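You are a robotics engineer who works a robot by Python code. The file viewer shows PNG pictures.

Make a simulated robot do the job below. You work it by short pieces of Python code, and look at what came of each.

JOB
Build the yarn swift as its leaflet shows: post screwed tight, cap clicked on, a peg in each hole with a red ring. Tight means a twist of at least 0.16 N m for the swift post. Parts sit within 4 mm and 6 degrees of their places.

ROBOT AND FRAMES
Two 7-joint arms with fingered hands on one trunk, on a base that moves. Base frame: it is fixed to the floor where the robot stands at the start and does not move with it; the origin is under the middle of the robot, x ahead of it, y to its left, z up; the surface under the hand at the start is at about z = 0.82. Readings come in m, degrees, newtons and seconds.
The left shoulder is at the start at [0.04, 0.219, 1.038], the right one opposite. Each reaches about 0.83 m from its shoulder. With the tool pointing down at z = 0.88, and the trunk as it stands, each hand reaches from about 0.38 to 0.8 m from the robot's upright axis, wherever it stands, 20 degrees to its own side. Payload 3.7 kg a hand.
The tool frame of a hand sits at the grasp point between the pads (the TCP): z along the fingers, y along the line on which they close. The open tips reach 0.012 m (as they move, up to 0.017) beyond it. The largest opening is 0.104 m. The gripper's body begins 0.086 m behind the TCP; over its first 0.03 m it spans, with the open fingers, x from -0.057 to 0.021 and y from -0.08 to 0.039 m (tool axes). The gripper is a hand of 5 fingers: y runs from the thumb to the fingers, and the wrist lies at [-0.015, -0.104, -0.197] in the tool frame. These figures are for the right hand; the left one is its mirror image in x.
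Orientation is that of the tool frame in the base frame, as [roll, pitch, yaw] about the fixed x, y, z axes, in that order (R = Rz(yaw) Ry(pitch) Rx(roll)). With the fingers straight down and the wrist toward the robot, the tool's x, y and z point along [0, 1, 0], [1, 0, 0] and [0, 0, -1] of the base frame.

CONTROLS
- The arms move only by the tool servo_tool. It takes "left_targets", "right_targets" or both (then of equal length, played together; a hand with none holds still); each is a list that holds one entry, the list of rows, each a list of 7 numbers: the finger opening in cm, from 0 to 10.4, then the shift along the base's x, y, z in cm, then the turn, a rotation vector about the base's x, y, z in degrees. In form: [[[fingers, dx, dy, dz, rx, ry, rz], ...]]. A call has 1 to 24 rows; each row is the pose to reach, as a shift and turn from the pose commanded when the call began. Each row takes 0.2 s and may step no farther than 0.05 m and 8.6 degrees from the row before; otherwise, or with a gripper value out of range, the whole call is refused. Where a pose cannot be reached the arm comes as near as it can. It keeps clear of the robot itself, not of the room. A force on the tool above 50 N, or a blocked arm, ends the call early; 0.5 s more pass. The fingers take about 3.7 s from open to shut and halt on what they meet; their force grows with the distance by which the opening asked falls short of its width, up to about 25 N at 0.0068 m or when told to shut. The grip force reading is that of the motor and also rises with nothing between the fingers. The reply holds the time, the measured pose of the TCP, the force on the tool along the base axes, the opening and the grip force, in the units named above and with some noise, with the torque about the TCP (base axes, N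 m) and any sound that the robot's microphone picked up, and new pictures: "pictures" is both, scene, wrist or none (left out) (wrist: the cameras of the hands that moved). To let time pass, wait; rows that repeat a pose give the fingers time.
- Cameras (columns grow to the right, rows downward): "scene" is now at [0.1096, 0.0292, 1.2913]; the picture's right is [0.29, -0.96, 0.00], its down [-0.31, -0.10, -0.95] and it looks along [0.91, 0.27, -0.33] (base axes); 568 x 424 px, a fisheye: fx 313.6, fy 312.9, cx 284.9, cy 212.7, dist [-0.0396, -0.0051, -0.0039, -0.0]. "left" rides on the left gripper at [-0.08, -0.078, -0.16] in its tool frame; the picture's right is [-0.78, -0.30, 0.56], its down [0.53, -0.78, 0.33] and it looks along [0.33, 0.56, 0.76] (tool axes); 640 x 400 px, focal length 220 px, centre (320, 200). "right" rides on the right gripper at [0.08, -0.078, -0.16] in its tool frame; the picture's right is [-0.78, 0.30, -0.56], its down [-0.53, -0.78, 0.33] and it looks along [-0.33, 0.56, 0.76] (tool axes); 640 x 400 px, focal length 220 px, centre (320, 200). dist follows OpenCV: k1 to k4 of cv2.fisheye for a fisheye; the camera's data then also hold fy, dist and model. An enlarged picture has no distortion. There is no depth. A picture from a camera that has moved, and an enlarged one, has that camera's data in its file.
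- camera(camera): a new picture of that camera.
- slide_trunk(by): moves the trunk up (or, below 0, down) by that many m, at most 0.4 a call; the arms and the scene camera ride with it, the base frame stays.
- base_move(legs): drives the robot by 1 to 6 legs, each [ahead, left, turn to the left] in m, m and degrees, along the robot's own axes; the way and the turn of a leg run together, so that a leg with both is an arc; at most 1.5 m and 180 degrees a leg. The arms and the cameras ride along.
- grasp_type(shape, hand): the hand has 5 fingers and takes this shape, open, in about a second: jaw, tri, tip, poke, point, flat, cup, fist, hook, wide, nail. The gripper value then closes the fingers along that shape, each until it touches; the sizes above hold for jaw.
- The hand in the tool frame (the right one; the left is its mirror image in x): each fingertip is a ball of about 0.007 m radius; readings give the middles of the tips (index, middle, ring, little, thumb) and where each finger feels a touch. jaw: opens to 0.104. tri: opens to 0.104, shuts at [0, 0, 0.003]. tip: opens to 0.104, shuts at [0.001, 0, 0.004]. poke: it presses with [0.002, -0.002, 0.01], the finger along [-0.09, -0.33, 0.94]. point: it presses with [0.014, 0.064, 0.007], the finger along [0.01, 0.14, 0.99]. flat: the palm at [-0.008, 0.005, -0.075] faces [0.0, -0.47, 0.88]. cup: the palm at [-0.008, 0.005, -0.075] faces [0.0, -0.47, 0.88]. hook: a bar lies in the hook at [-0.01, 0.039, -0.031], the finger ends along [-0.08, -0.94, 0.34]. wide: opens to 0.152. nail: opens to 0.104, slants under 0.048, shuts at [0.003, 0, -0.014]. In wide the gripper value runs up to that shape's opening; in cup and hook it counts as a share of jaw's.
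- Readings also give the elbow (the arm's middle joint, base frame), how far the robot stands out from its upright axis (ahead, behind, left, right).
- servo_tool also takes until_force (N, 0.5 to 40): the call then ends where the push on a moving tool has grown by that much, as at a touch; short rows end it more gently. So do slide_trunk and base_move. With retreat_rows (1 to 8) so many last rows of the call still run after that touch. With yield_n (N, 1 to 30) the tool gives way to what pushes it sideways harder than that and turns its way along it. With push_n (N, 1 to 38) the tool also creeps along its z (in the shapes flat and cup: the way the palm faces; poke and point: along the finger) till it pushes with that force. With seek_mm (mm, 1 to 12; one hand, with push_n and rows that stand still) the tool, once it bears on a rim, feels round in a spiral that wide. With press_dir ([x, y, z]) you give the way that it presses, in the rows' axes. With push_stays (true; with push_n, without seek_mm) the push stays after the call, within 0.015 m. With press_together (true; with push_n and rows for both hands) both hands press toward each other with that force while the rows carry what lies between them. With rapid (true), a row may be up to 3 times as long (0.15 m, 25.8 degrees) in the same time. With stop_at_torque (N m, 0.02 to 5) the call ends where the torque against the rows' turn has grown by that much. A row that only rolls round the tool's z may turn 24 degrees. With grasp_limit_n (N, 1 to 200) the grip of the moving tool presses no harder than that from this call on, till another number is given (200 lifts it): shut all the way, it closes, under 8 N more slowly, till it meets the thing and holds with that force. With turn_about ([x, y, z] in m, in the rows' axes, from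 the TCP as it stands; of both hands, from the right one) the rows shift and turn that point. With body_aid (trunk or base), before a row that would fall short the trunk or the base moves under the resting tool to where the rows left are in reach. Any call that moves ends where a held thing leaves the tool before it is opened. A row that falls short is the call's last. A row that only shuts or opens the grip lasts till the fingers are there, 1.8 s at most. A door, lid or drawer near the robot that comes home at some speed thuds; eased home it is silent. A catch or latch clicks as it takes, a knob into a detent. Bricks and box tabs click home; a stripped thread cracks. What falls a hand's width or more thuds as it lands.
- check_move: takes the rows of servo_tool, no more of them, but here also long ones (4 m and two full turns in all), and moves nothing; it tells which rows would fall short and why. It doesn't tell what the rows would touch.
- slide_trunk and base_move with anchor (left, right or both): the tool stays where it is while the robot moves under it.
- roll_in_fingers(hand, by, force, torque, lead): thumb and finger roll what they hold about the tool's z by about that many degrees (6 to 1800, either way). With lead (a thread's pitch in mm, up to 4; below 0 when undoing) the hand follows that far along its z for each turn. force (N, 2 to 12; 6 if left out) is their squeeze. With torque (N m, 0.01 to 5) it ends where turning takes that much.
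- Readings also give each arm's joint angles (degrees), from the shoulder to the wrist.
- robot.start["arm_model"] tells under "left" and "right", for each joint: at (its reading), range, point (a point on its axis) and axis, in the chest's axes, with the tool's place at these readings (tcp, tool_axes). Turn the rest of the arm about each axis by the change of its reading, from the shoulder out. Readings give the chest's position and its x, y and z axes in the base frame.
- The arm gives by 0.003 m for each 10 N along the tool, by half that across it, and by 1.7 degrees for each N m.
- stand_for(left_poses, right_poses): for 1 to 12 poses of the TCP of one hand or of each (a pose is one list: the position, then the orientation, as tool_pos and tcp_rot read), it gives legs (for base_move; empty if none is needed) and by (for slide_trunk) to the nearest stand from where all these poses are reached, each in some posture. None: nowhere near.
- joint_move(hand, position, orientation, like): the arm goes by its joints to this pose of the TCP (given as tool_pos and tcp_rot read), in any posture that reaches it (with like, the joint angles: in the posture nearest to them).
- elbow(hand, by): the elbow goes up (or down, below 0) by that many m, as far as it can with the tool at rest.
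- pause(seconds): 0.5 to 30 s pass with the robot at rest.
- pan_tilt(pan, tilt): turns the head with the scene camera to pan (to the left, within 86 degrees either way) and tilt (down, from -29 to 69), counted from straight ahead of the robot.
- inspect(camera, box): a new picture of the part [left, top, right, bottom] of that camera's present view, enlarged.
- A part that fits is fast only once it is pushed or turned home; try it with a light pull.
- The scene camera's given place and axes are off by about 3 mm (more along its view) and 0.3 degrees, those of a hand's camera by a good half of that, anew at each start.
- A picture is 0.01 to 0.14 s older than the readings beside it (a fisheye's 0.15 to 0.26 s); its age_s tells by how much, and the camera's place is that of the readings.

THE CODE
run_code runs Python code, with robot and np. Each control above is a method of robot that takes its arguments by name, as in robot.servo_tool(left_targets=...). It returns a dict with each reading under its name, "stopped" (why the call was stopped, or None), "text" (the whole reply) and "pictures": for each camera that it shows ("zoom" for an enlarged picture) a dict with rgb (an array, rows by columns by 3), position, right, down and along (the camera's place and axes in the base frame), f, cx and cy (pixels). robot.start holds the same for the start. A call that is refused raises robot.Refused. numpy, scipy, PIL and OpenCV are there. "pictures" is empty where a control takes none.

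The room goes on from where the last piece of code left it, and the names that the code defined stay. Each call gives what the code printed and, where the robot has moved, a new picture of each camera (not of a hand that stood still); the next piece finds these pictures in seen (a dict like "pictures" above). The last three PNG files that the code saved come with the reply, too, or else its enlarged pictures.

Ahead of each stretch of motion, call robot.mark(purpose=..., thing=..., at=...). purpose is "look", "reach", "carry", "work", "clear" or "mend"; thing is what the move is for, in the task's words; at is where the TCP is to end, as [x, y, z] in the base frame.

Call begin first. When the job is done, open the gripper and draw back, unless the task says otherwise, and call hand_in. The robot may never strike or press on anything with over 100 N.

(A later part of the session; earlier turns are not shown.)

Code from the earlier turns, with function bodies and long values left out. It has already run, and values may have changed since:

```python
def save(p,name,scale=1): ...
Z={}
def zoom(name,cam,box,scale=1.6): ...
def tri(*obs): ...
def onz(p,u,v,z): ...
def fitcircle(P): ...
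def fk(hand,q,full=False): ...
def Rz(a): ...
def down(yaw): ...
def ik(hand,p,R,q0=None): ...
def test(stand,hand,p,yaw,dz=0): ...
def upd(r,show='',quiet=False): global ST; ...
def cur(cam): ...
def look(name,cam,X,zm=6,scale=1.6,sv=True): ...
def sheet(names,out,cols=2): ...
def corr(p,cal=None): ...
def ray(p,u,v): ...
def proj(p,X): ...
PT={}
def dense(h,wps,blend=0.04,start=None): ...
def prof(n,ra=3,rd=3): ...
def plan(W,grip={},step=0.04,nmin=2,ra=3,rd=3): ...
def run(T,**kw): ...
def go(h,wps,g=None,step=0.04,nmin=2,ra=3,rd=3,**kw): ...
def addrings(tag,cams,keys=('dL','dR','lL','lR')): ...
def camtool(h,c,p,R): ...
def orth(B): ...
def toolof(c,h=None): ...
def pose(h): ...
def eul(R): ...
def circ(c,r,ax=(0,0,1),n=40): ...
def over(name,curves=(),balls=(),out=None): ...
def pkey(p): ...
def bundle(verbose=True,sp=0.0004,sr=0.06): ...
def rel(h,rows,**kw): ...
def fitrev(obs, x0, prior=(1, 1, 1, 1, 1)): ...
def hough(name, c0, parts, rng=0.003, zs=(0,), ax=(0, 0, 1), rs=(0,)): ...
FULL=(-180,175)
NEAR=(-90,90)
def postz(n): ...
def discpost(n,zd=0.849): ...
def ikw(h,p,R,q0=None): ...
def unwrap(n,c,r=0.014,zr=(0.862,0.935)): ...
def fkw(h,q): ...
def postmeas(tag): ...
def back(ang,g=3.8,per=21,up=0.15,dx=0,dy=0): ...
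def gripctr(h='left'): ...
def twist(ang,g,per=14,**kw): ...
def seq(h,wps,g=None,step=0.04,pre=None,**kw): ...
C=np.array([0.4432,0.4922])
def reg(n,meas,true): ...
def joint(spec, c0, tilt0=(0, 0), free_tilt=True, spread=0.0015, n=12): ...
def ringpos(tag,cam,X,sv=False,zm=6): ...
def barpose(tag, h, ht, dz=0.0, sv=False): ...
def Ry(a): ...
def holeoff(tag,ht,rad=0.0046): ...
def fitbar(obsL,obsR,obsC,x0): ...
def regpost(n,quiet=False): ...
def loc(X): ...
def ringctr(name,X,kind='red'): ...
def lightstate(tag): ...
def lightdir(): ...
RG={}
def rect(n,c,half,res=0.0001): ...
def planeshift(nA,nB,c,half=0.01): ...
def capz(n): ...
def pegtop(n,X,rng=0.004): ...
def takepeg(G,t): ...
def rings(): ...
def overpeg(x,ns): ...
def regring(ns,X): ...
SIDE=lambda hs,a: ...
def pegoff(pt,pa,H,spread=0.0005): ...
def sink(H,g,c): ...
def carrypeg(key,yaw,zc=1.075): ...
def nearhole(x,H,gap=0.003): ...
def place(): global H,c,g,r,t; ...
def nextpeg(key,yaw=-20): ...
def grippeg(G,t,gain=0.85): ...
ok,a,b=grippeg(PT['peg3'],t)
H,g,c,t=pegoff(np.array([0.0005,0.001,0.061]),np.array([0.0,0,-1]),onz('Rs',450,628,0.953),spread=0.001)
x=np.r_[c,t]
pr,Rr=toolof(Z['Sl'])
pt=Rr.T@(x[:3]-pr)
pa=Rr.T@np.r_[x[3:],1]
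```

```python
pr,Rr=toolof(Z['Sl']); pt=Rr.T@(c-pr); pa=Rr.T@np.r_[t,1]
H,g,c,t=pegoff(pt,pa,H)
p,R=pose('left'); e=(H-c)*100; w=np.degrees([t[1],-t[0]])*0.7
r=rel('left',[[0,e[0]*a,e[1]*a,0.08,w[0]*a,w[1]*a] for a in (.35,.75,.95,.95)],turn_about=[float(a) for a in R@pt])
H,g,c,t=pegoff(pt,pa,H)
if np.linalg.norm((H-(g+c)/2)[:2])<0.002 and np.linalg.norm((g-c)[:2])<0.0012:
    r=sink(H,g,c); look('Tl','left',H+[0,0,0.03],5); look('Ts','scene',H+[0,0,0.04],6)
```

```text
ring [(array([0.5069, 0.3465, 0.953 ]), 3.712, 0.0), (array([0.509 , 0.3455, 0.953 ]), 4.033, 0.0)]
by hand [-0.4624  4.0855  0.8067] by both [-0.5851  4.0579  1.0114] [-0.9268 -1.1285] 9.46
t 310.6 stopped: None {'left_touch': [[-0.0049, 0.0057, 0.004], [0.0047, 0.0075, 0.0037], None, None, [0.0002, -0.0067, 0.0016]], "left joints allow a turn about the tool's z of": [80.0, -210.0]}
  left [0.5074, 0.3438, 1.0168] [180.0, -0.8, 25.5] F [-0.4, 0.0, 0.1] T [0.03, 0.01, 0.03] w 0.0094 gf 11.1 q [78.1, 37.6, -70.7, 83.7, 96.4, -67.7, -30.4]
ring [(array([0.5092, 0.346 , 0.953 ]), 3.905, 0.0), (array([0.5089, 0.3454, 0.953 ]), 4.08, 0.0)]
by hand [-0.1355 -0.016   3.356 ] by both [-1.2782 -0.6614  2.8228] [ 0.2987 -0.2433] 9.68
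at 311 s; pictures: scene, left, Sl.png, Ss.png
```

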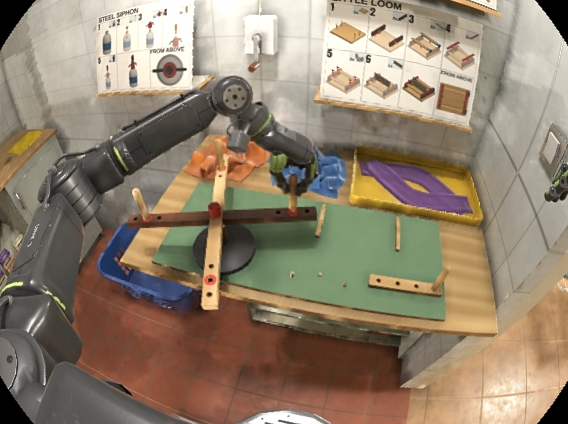

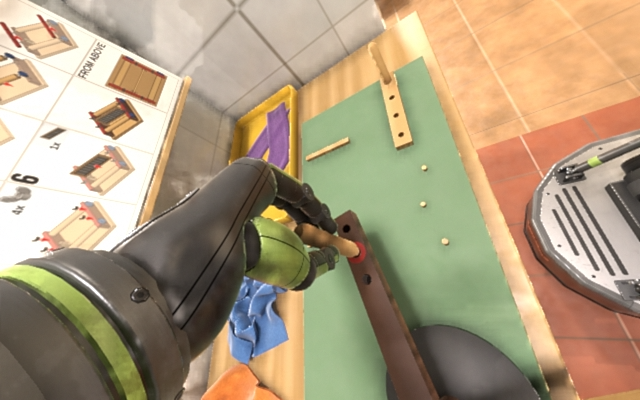

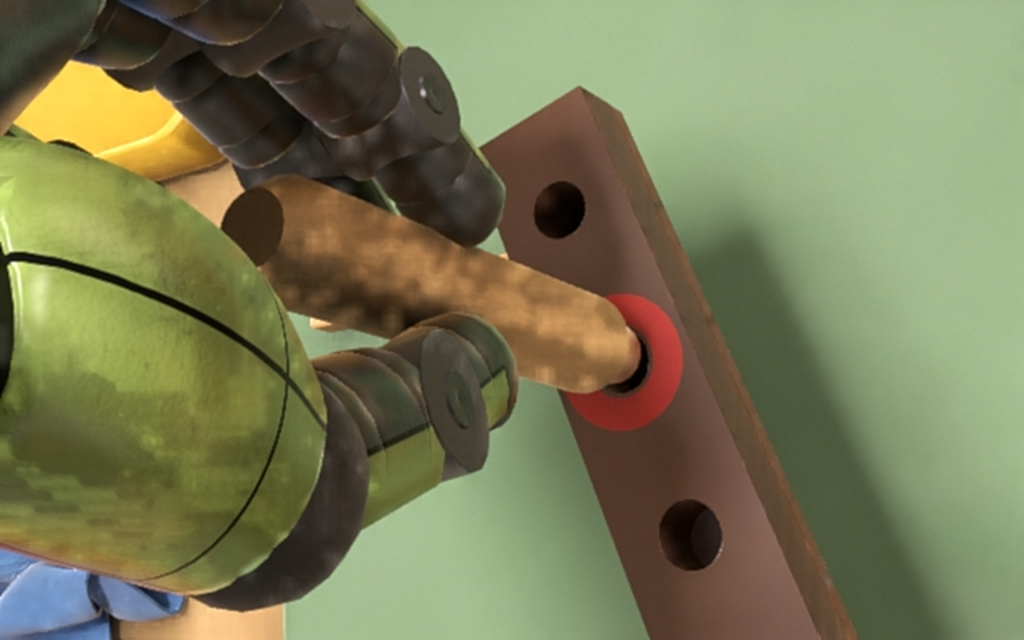

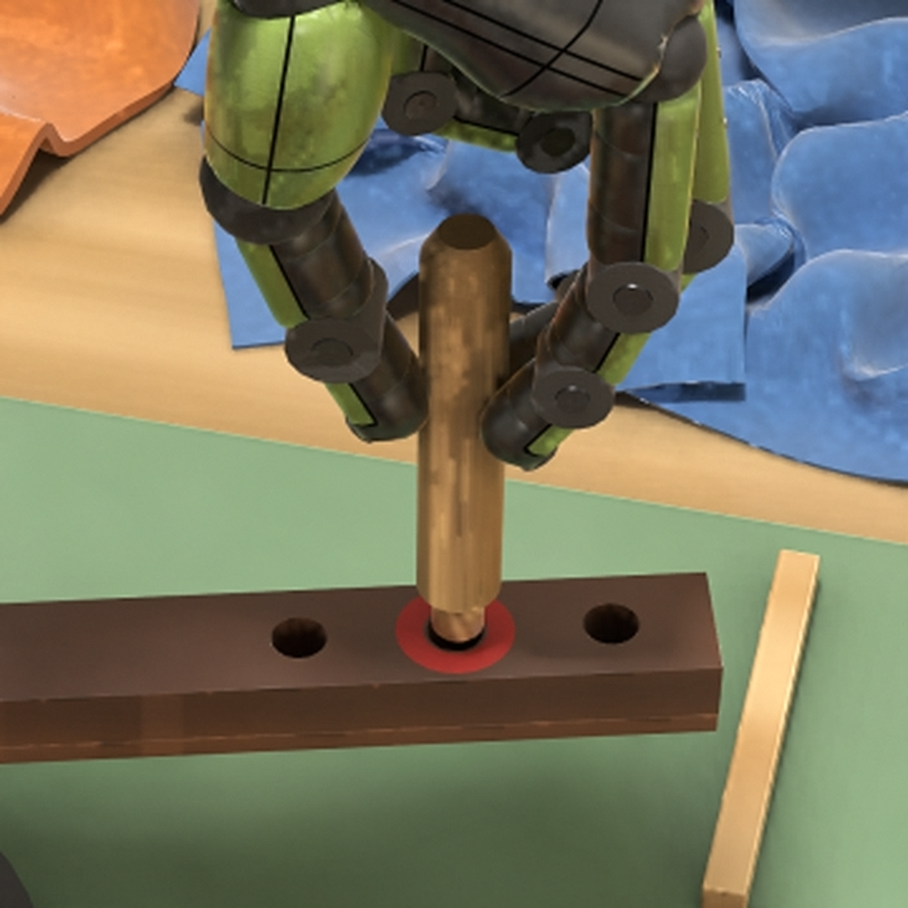

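```python
r=sink(H,c*0.5+g*0.5,c); look('Tl','left',H+[0,0,0.03],5); look('Ts','scene',H+[0,0,0.04],6)
```

```text
t 312.7 stopped: None {'left_touch': [[-0.0048, 0.0056, 0.003], [0.0051, 0.0072, 0.0039], None, None, [0.0, -0.0078, 0.002]], "left joints allow a turn about the tool's z of": [80.0, -210.0]}
  left [0.5078, 0.3473, 1.0018] [-180.0, -0.2, 25.4] F [0.3, -0.8, 0.3] T [-0.02, 0.0, 0.01] w 0.0095 gf 10.7 q [76.5, 37.4, -70.8, 82.8, 96.1, -66.9, -31.6]
at 313 s; pictures: scene, left, Tl.png, Ts.png
```

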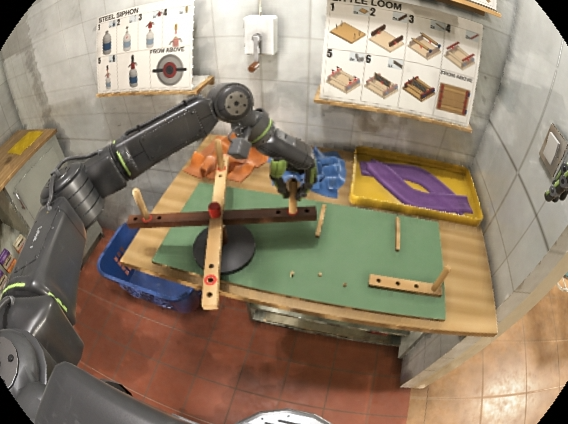

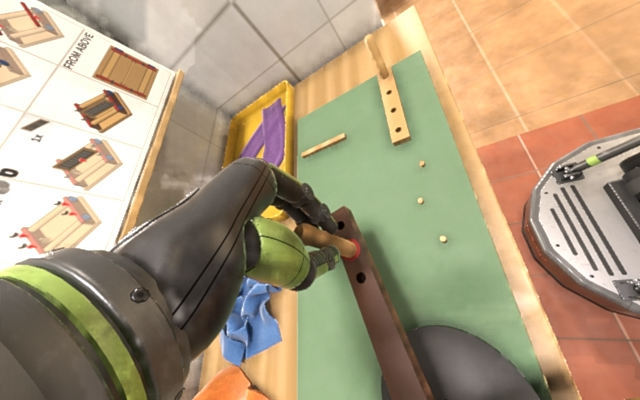

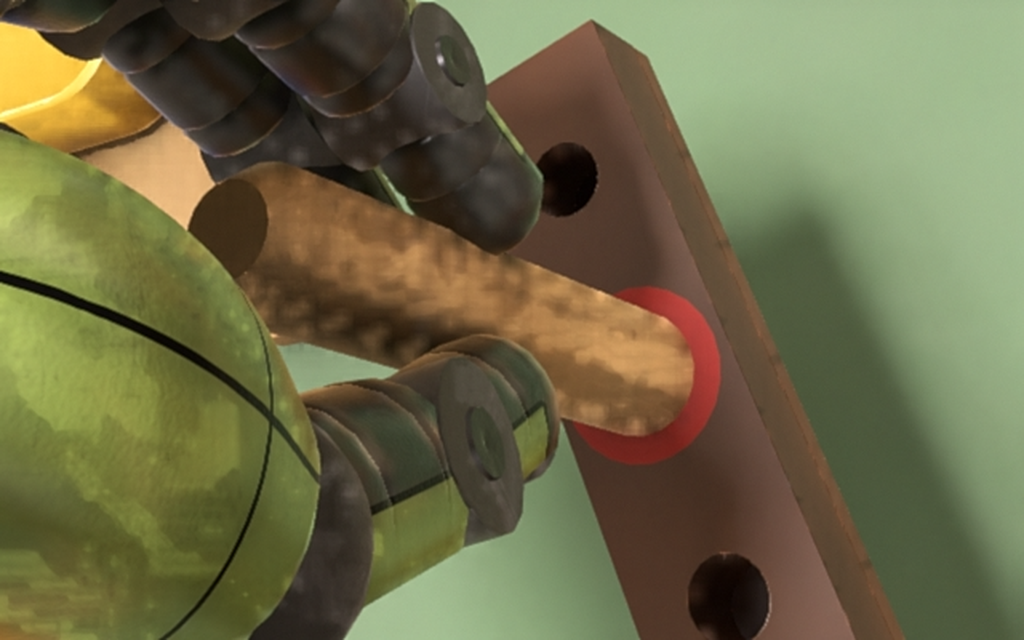

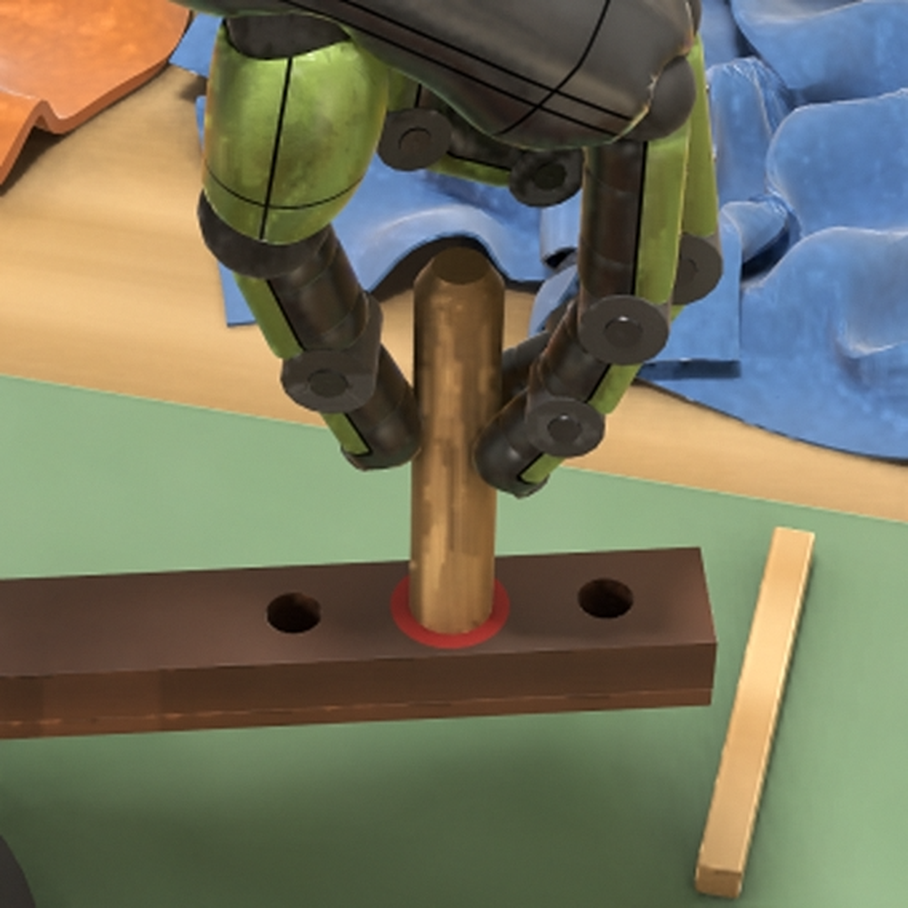

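```python
RG['right']=H
x_=ringpos('u1','scene',RG['near']); print(x_, ringpos('u2','left',RG['near'],zm=4))
if x_ is not None: RG['near']=x_
t=nextpeg('peg4',-55)
```

```text
u2 out of view 818.058225136524 424.9302440527531
[0.298  0.4236 0.953 ] None
peg4 [ 0.4921 -0.0031  0.9314] (array([ 0.4929, -0.004 ,  0.9314]), 3.792, 0.0)
17
t 317.1 stopped: None {"left joints allow a turn about the tool's z of": [40.0, -50.0]}
  left [0.4904, -0.005, 0.9459] [179.7, -0.1, 34.9] F [0.3, -1.0, -0.3] T [0.03, -0.01, 0.03] w 0.0329 gf 0.1 q [81.4, -10.2, -91.0, 63.2, 73.0, -50.1, 15.0]
[0.3032, 0.3561, 1.1657]
(array([ 0.4926, -0.001 ,  0.9314]), 4.804, 0.0) [ 0.003  -0.0007  0.0165]
t 318.8 stopped: None {"left joints allow a turn about the tool's z of": [30.0, -50.0]}
  left [0.4912, -0.0029, 0.8965] [179.7, 0.0, 34.9] F [-0.1, -0.6, 0.0] T [0.02, -0.02, 0.02] w 0.0271 gf 0.0 q [75.8, -11.1, -93.1, 59.4, 70.0, -45.9, 13.0]
[ 0.4907 -0.0032  0.8961] (array([ 0.4911, -0.0023,  0.9314]), 5.03, 0.0) [ 0.001  -0.0003 -0.0353]
at 319 s; pictures: scene, left, Al.png
```

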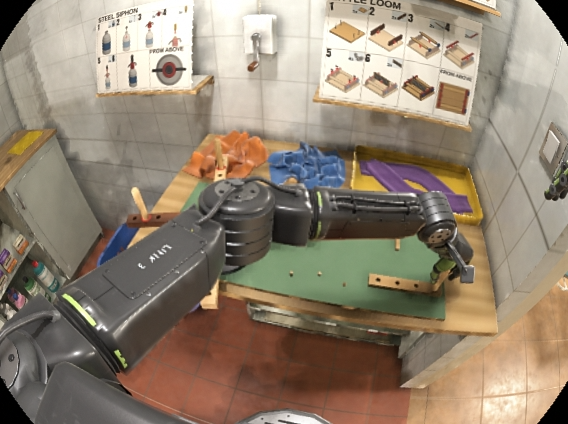

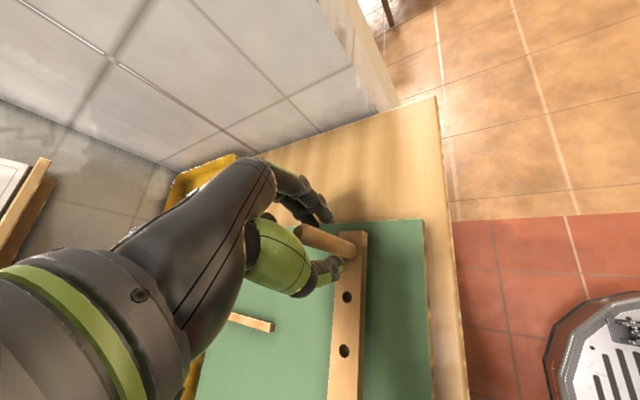

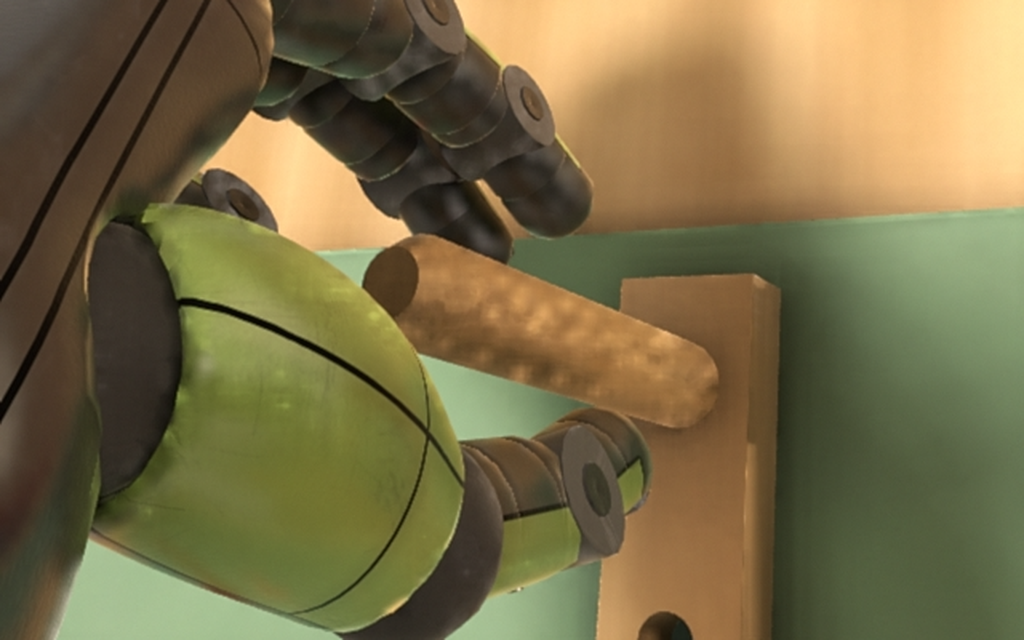

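```python
ok,a,b=grippeg(PT['peg4'],t)
if ok:
    pt=np.array([0.0005,0.0012,b[2]+0.0115]); carrypeg('near',-65,zc=1.06)
```

```text
t 321.1 stopped: None {'left_mean force': [0.05, 0.27, 0.05], 'left_touch': [[-0.0034, 0.0067, 0.0036], [0.0063, 0.0073, 0.0043], None, None, [0.0003, -0.0078, 0.0033]], 'right_mean force': [-0.22, 0.28, -0.23], "left joints allow a turn about the tool's z of": [40.0, -50.0]}
  left [0.4902, -0.0015, 0.8978] [179.7, 0.0, 34.9] F [0.0, -0.3, 0.5] T [-0.01, -0.02, -0.01] w 0.0072 gf 8.0 q [76.0, -10.6, -93.0, 60.2, 69.9, -46.0, 13.3]
top [ 0.0029  0.0008 -0.0339] foot [-0.      0.0008  0.0511]
19
t 326.1 stopped: None {'left_touch': [[-0.0041, 0.0062, 0.0035], [0.0065, 0.0073, 0.0036], None, None, [0.0014, -0.0073, 0.003]], "left joints allow a turn about the tool's z of": [180.0, -40.0]}
  left [0.2972, 0.421, 1.0325] [179.9, 0.0, 24.9] F [0.2, 0.6, 0.6] T [-0.02, -0.01, 0.05] w 0.0083 gf 8.4 q [81.4, 78.1, -76.9, 128.2, 106.6, -60.7, -25.6]
[0.2971 0.4245 1.0326] [0.2972 0.4207 1.0321] [-179.88   -0.03   24.91]
at 326 s; pictures: scene, left, Rl.png, Rs.png
```

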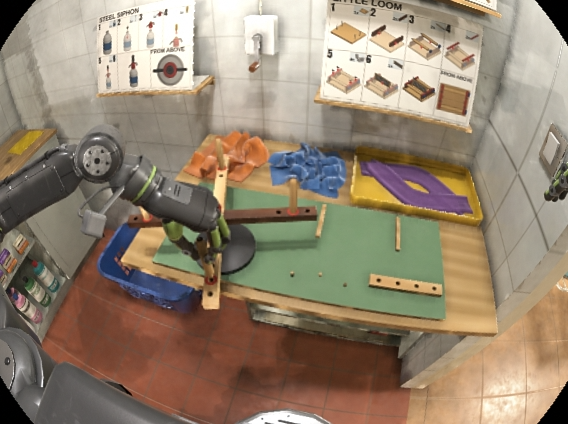

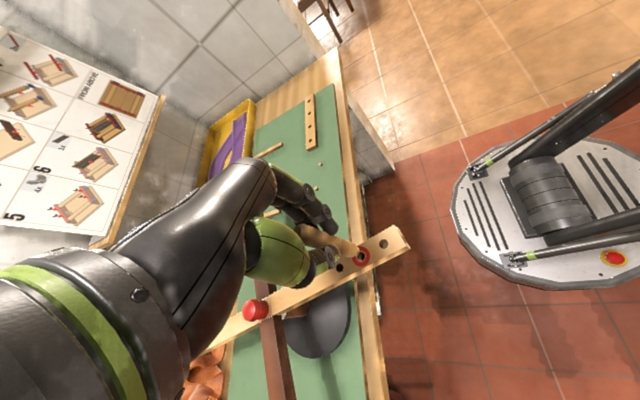

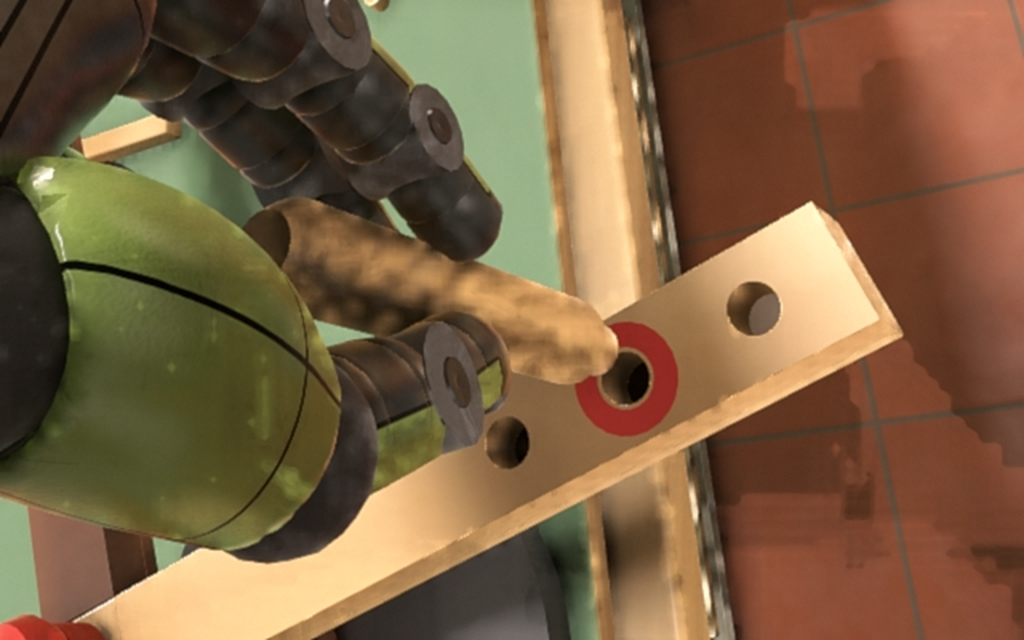

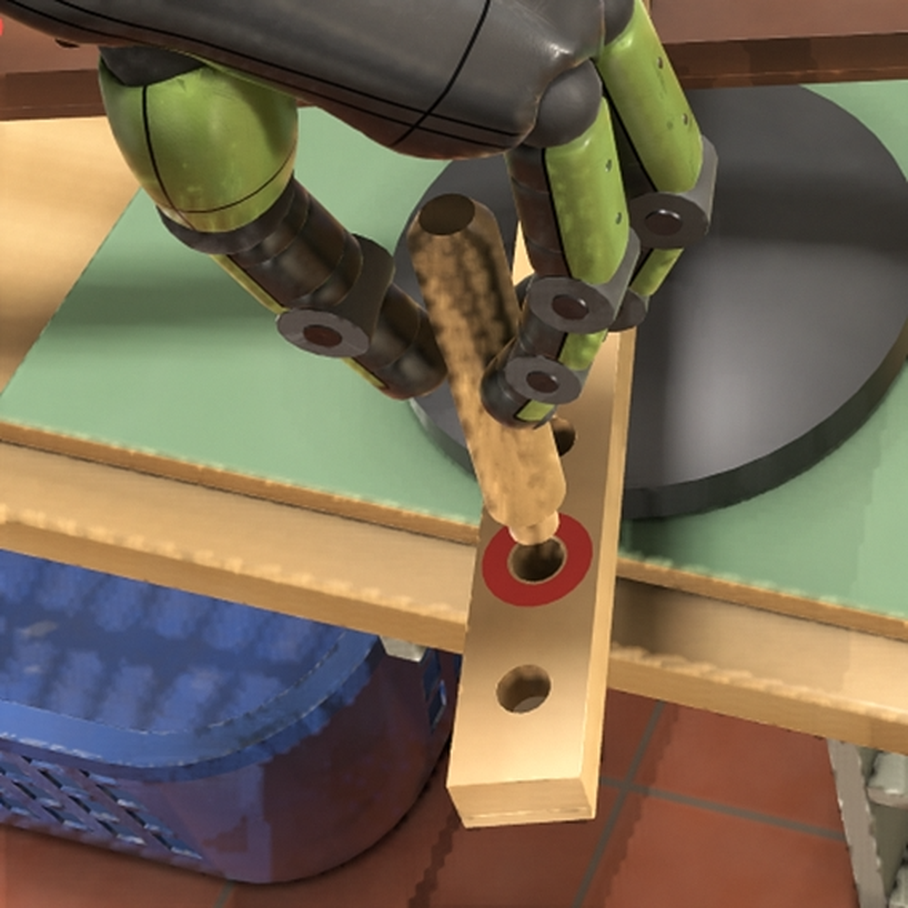

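```python
print(tri(('Rl',627,378),('Rs',537,559)))
H,g,c,t=pegoff(np.array([-0.0005,0.001,0.062]),np.array([0.03,0,-1]),onz('Rs',537,559,0.953),spread=0.001)
x=np.r_[c,t]; pr,Rr=toolof(Z['Sl']); pt=Rr.T@(x[:3]-pr); pa=Rr.T@np.r_[x[3:],1]; print(pt,pa)
if np.linalg.norm(g-c)<0.003 and np.linalg.norm(t)<0.07:
    r=nearhole(x,H,gap=0.004); H,g,c,t=pegoff(pt,pa,H)
    if np.linalg.norm((H-(g+c)/2)[:2])<0.002 and np.linalg.norm((g-c)[:2])<0.0012:
        r=sink(H,g,c); look('Tl','left',H+[0,0,0.03],5); look('Ts','scene',H+[0,0,0.04],6)
else: overpeg(x,('Sl','Ss'))
```

```text
(array([0.2981, 0.4237, 0.9525]), array([0.189, 0.189]))
ring [(array([0.298 , 0.4237, 0.953 ]), 5.106, 0.0), (array([0.2981, 0.4234, 0.953 ]), 4.726, 0.0)]
by hand [-0.8864 -4.0051 17.0717] by both [-1.5025 -3.4479 15.3986] [2.6861 0.3838] 8.98
[-0.0008  0.0002  0.0637] [ 0.0458  0.0116 -1.    ]
t 327.3 stopped: None {'left_touch': [[-0.0036, 0.006, 0.0025], [0.0068, 0.0076, 0.004], None, None, [0.0006, -0.0069, 0.0034]], "left joints allow a turn about the tool's z of": [180.0, -30.0]}
  left [0.295, 0.4241, 1.0208] [179.3, -2.4, 24.9] F [-0.1, -0.7, 0.3] T [-0.01, -0.03, 0.0] w 0.0089 gf 8.6 q [79.6, 80.5, -77.7, 130.2, 104.0, -57.3, -27.3]
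ring [(array([0.2989, 0.4235, 0.953 ]), 4.513, 0.0), (array([0.298 , 0.4235, 0.953 ]), 4.246, 0.0)]
by hand [-1.9913  1.4719  4.9636] by both [-1.2667  1.4007  5.2981] [-0.4085  0.0354] 8.75
at 327 s; pictures: scene, left, Sl.png, Ss.png
```

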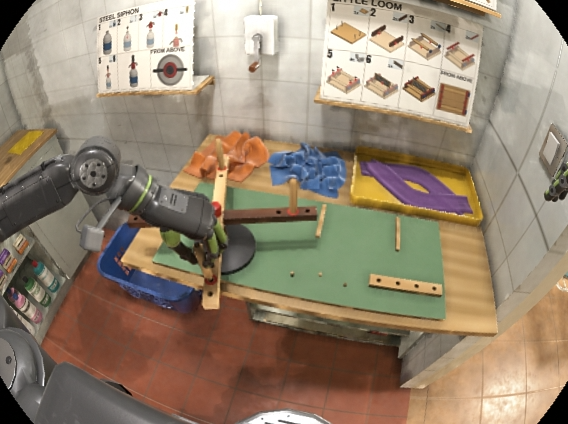

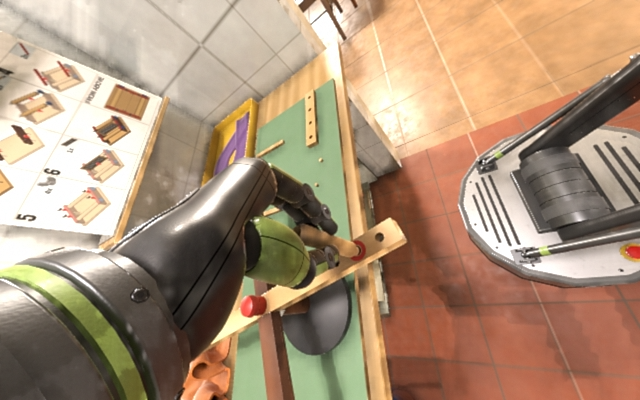

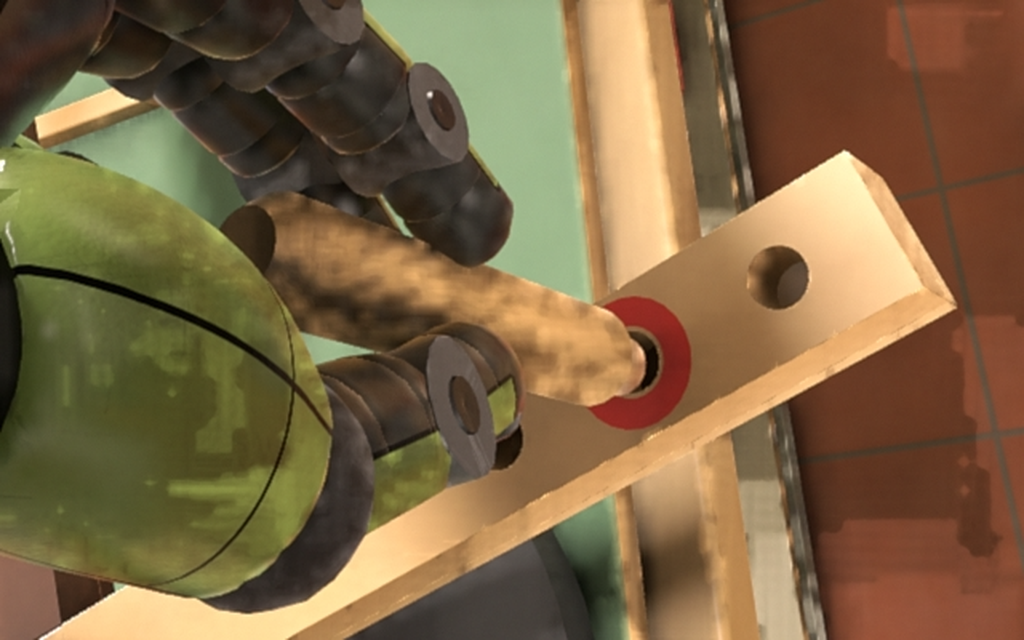

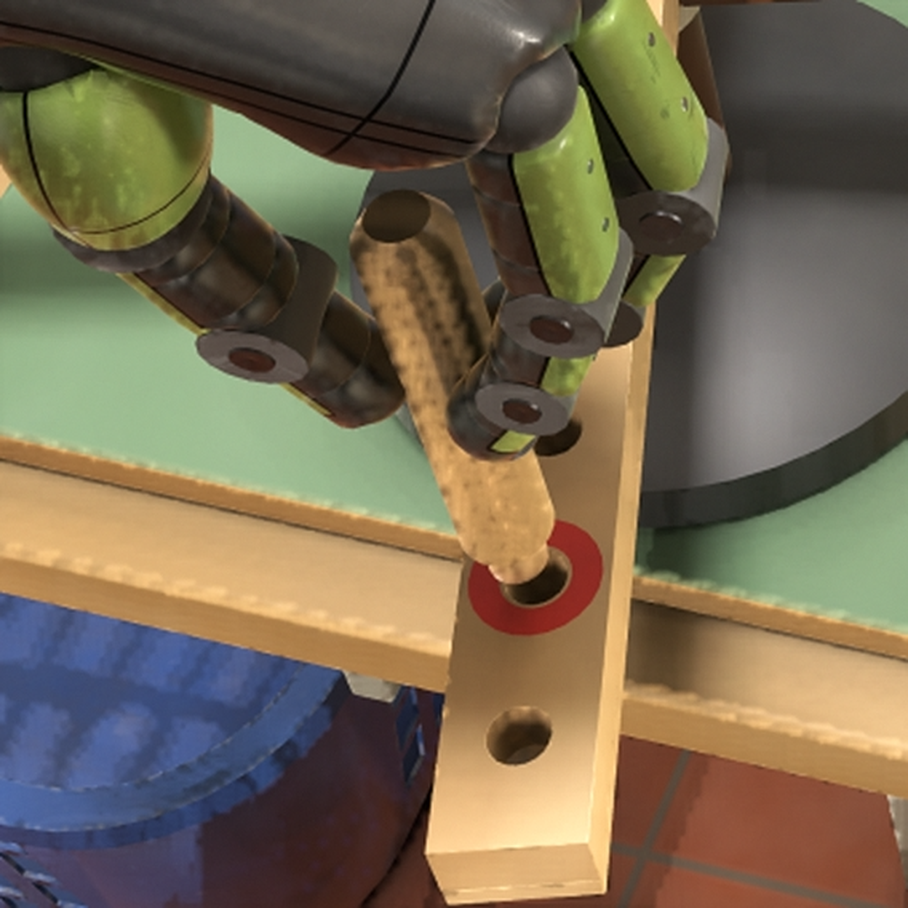

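```python
H,g,c,t=pegoff(pt,pa,H)
if np.linalg.norm((H-c)[:2])<0.003:
    r=sink(H,c,c); look('Tl','left',H+[0,0,0.03],5); look('Ts','scene',H+[0,0,0.04],6)
```

```text
ring [(array([0.2989, 0.4235, 0.953 ]), 4.58, 0.0), (array([0.298 , 0.4235, 0.953 ]), 4.372, 0.0)]
by hand [-1.9913  1.4719  4.9636] by both [-1.2614  1.4496  5.3302] [-0.413  -0.0179] 8.54
t 329.4 stopped: None {'left_touch': [[-0.0039, 0.007, 0.0026], [0.0071, 0.0065, 0.0023], None, None, [0.001, -0.0068, 0.0031]], "left joints allow a turn about the tool's z of": [180.0, -30.0]}
  left [0.2947, 0.4238, 1.0025] [179.3, -2.4, 25.0] F [1.0, 0.4, 0.2] T [0.0, 0.0, 0.0] w 0.0093 gf 8.7 q [77.1, 80.1, -79.0, 130.0, 101.6, -54.8, -27.8]
at 329 s; pictures: scene, left, Ss.png, Tl.png, Ts.png
```

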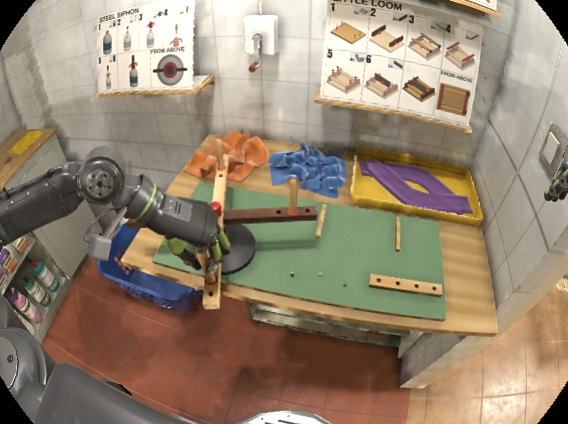

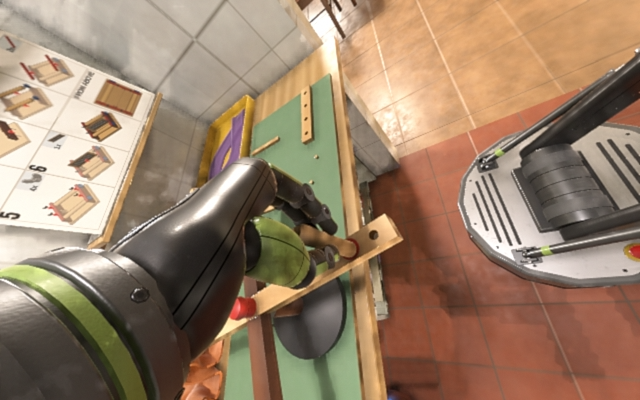

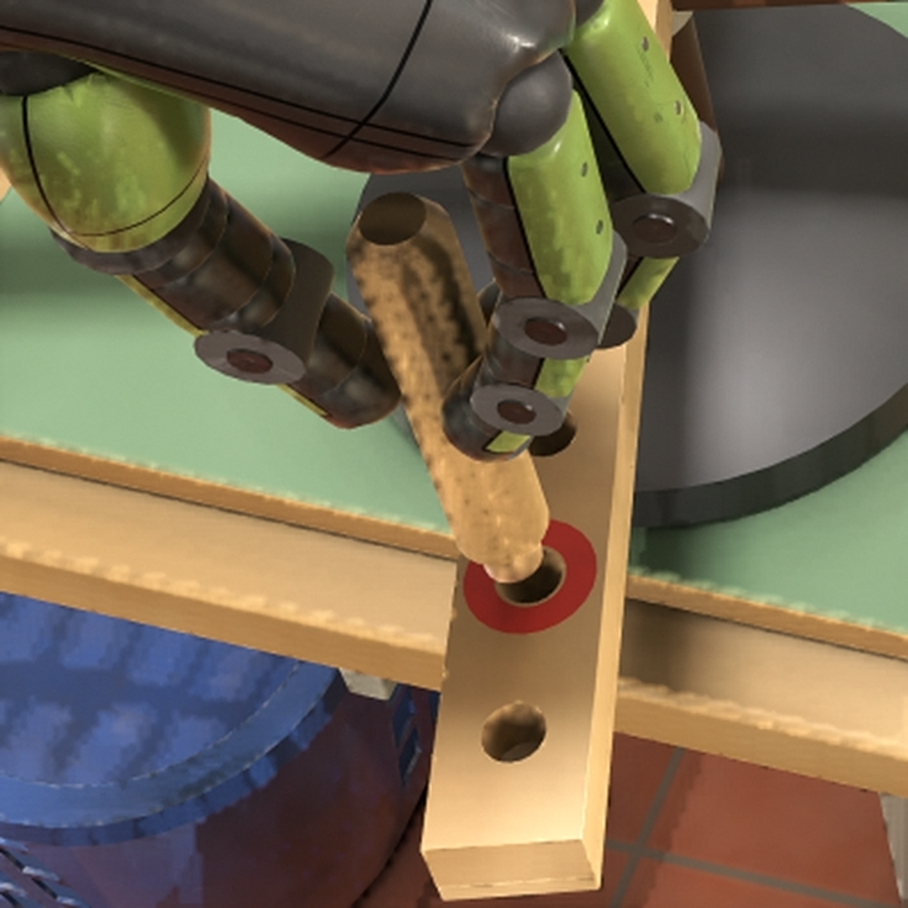

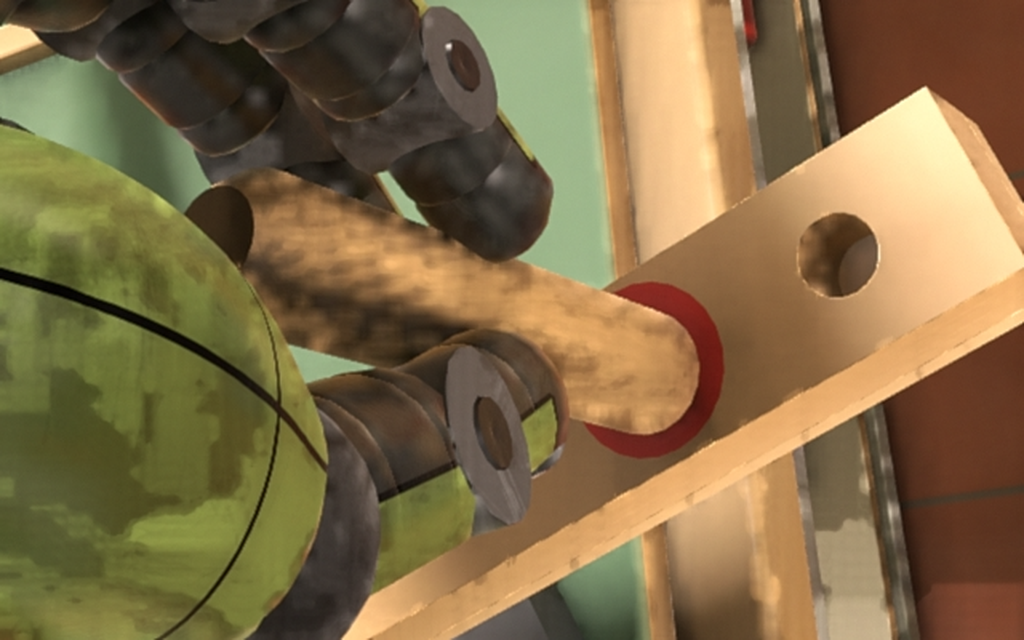

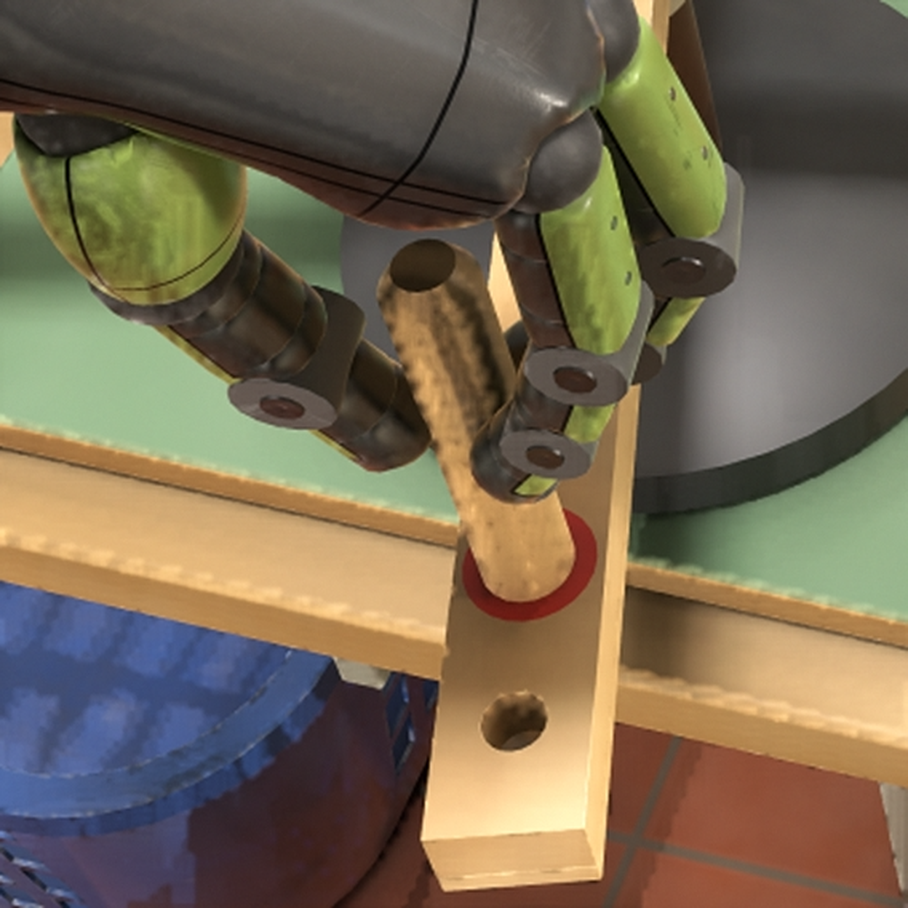

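```python
RG['near']=H; p,R=pose('left')
robot.mark(purpose='clear',thing='yarn swift',at=[0.24,0.59,1.16])
T=seq('left',[(p+[0,0,0.095],None,0.03),([0.24,0.59,1.16],down(-25))],g=lambda t:3.4 if t<0.25 else 8.0,step=0.035,pre=3.4,ra=3,rd=3)
ck=robot.check_move(**T)['text']; print(ck[:80])
r=run(T)
look('F1','scene',[*C,0.96],2.3); look('F2','left',[*C,0.96],2.2); look('F3','scene',[*C,0.94],6)
```

```text
every row is in reach
left fingertips at the last pose, as now bent (base frame)
t 333.8 stopped: None {"left joints allow a turn about the tool's z of": [80.0, -70.0]}
  left [0.2396, 0.5888, 1.159] [179.9, 0.1, 64.9] F [0.3, 0.0, 0.4] T [-0.01, -0.03, 0.01] w 0.0797 gf 0.0 q [96.6, 103.3, -64.5, 121.7, 112.8, -81.0, -8.9]
at 334 s; pictures: scene, left, F1.png, F2.png, F3.png
```

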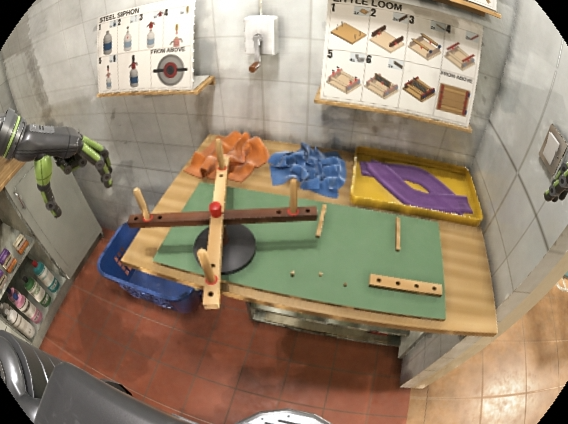

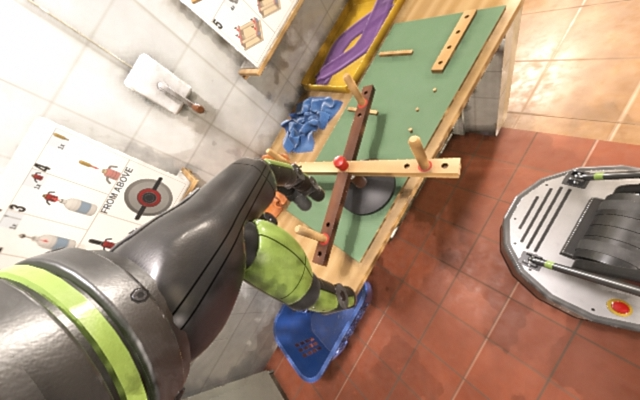

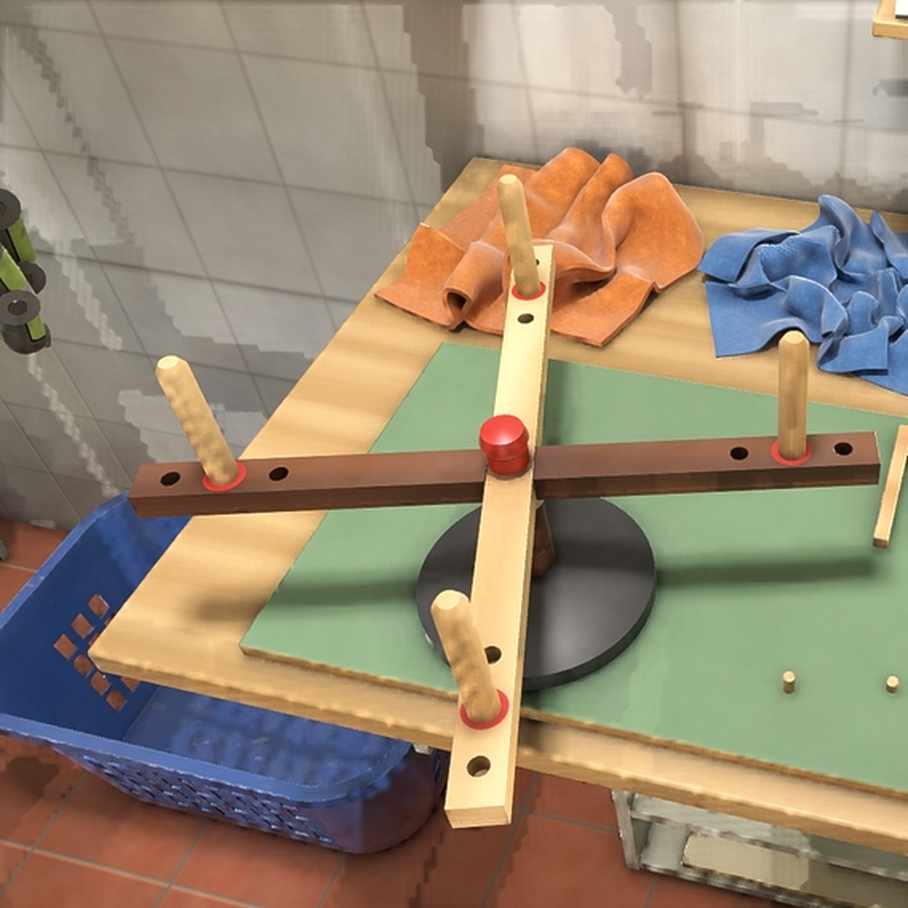

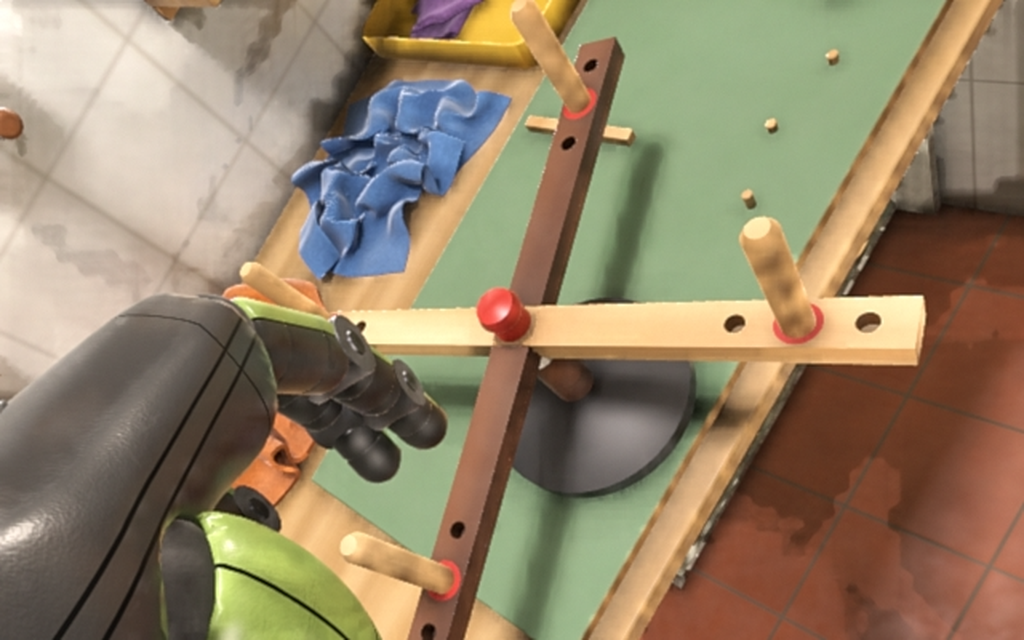

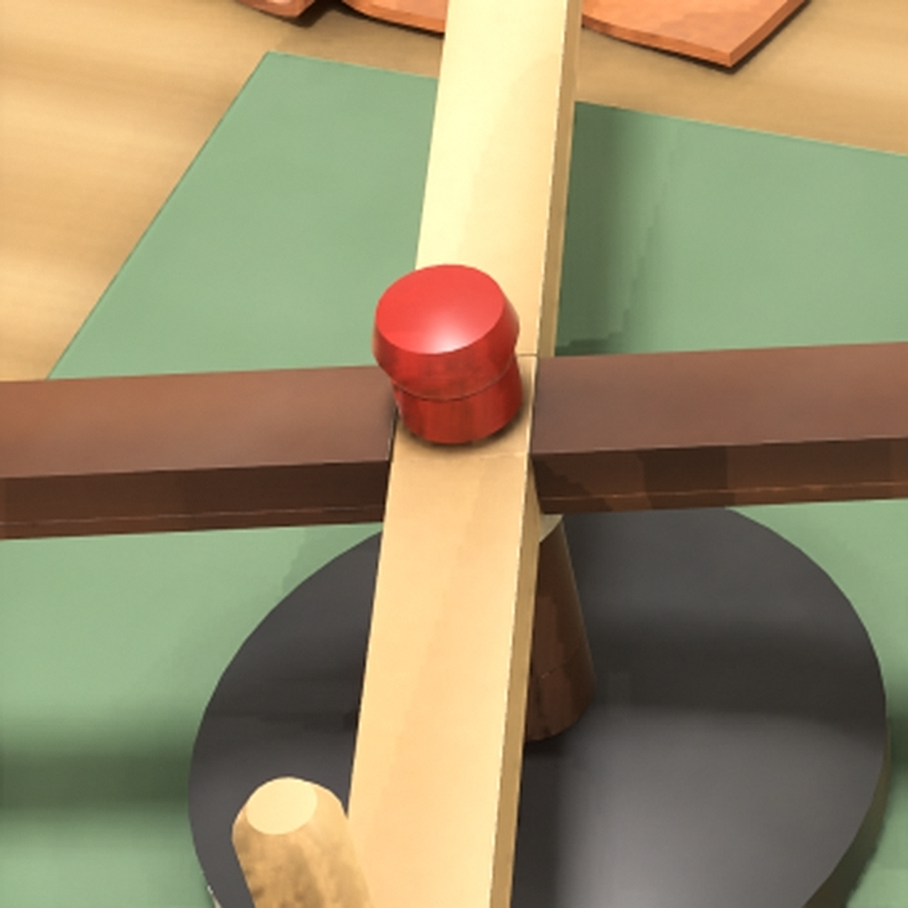

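Request:
hand_in()

```text
Handed in.
```

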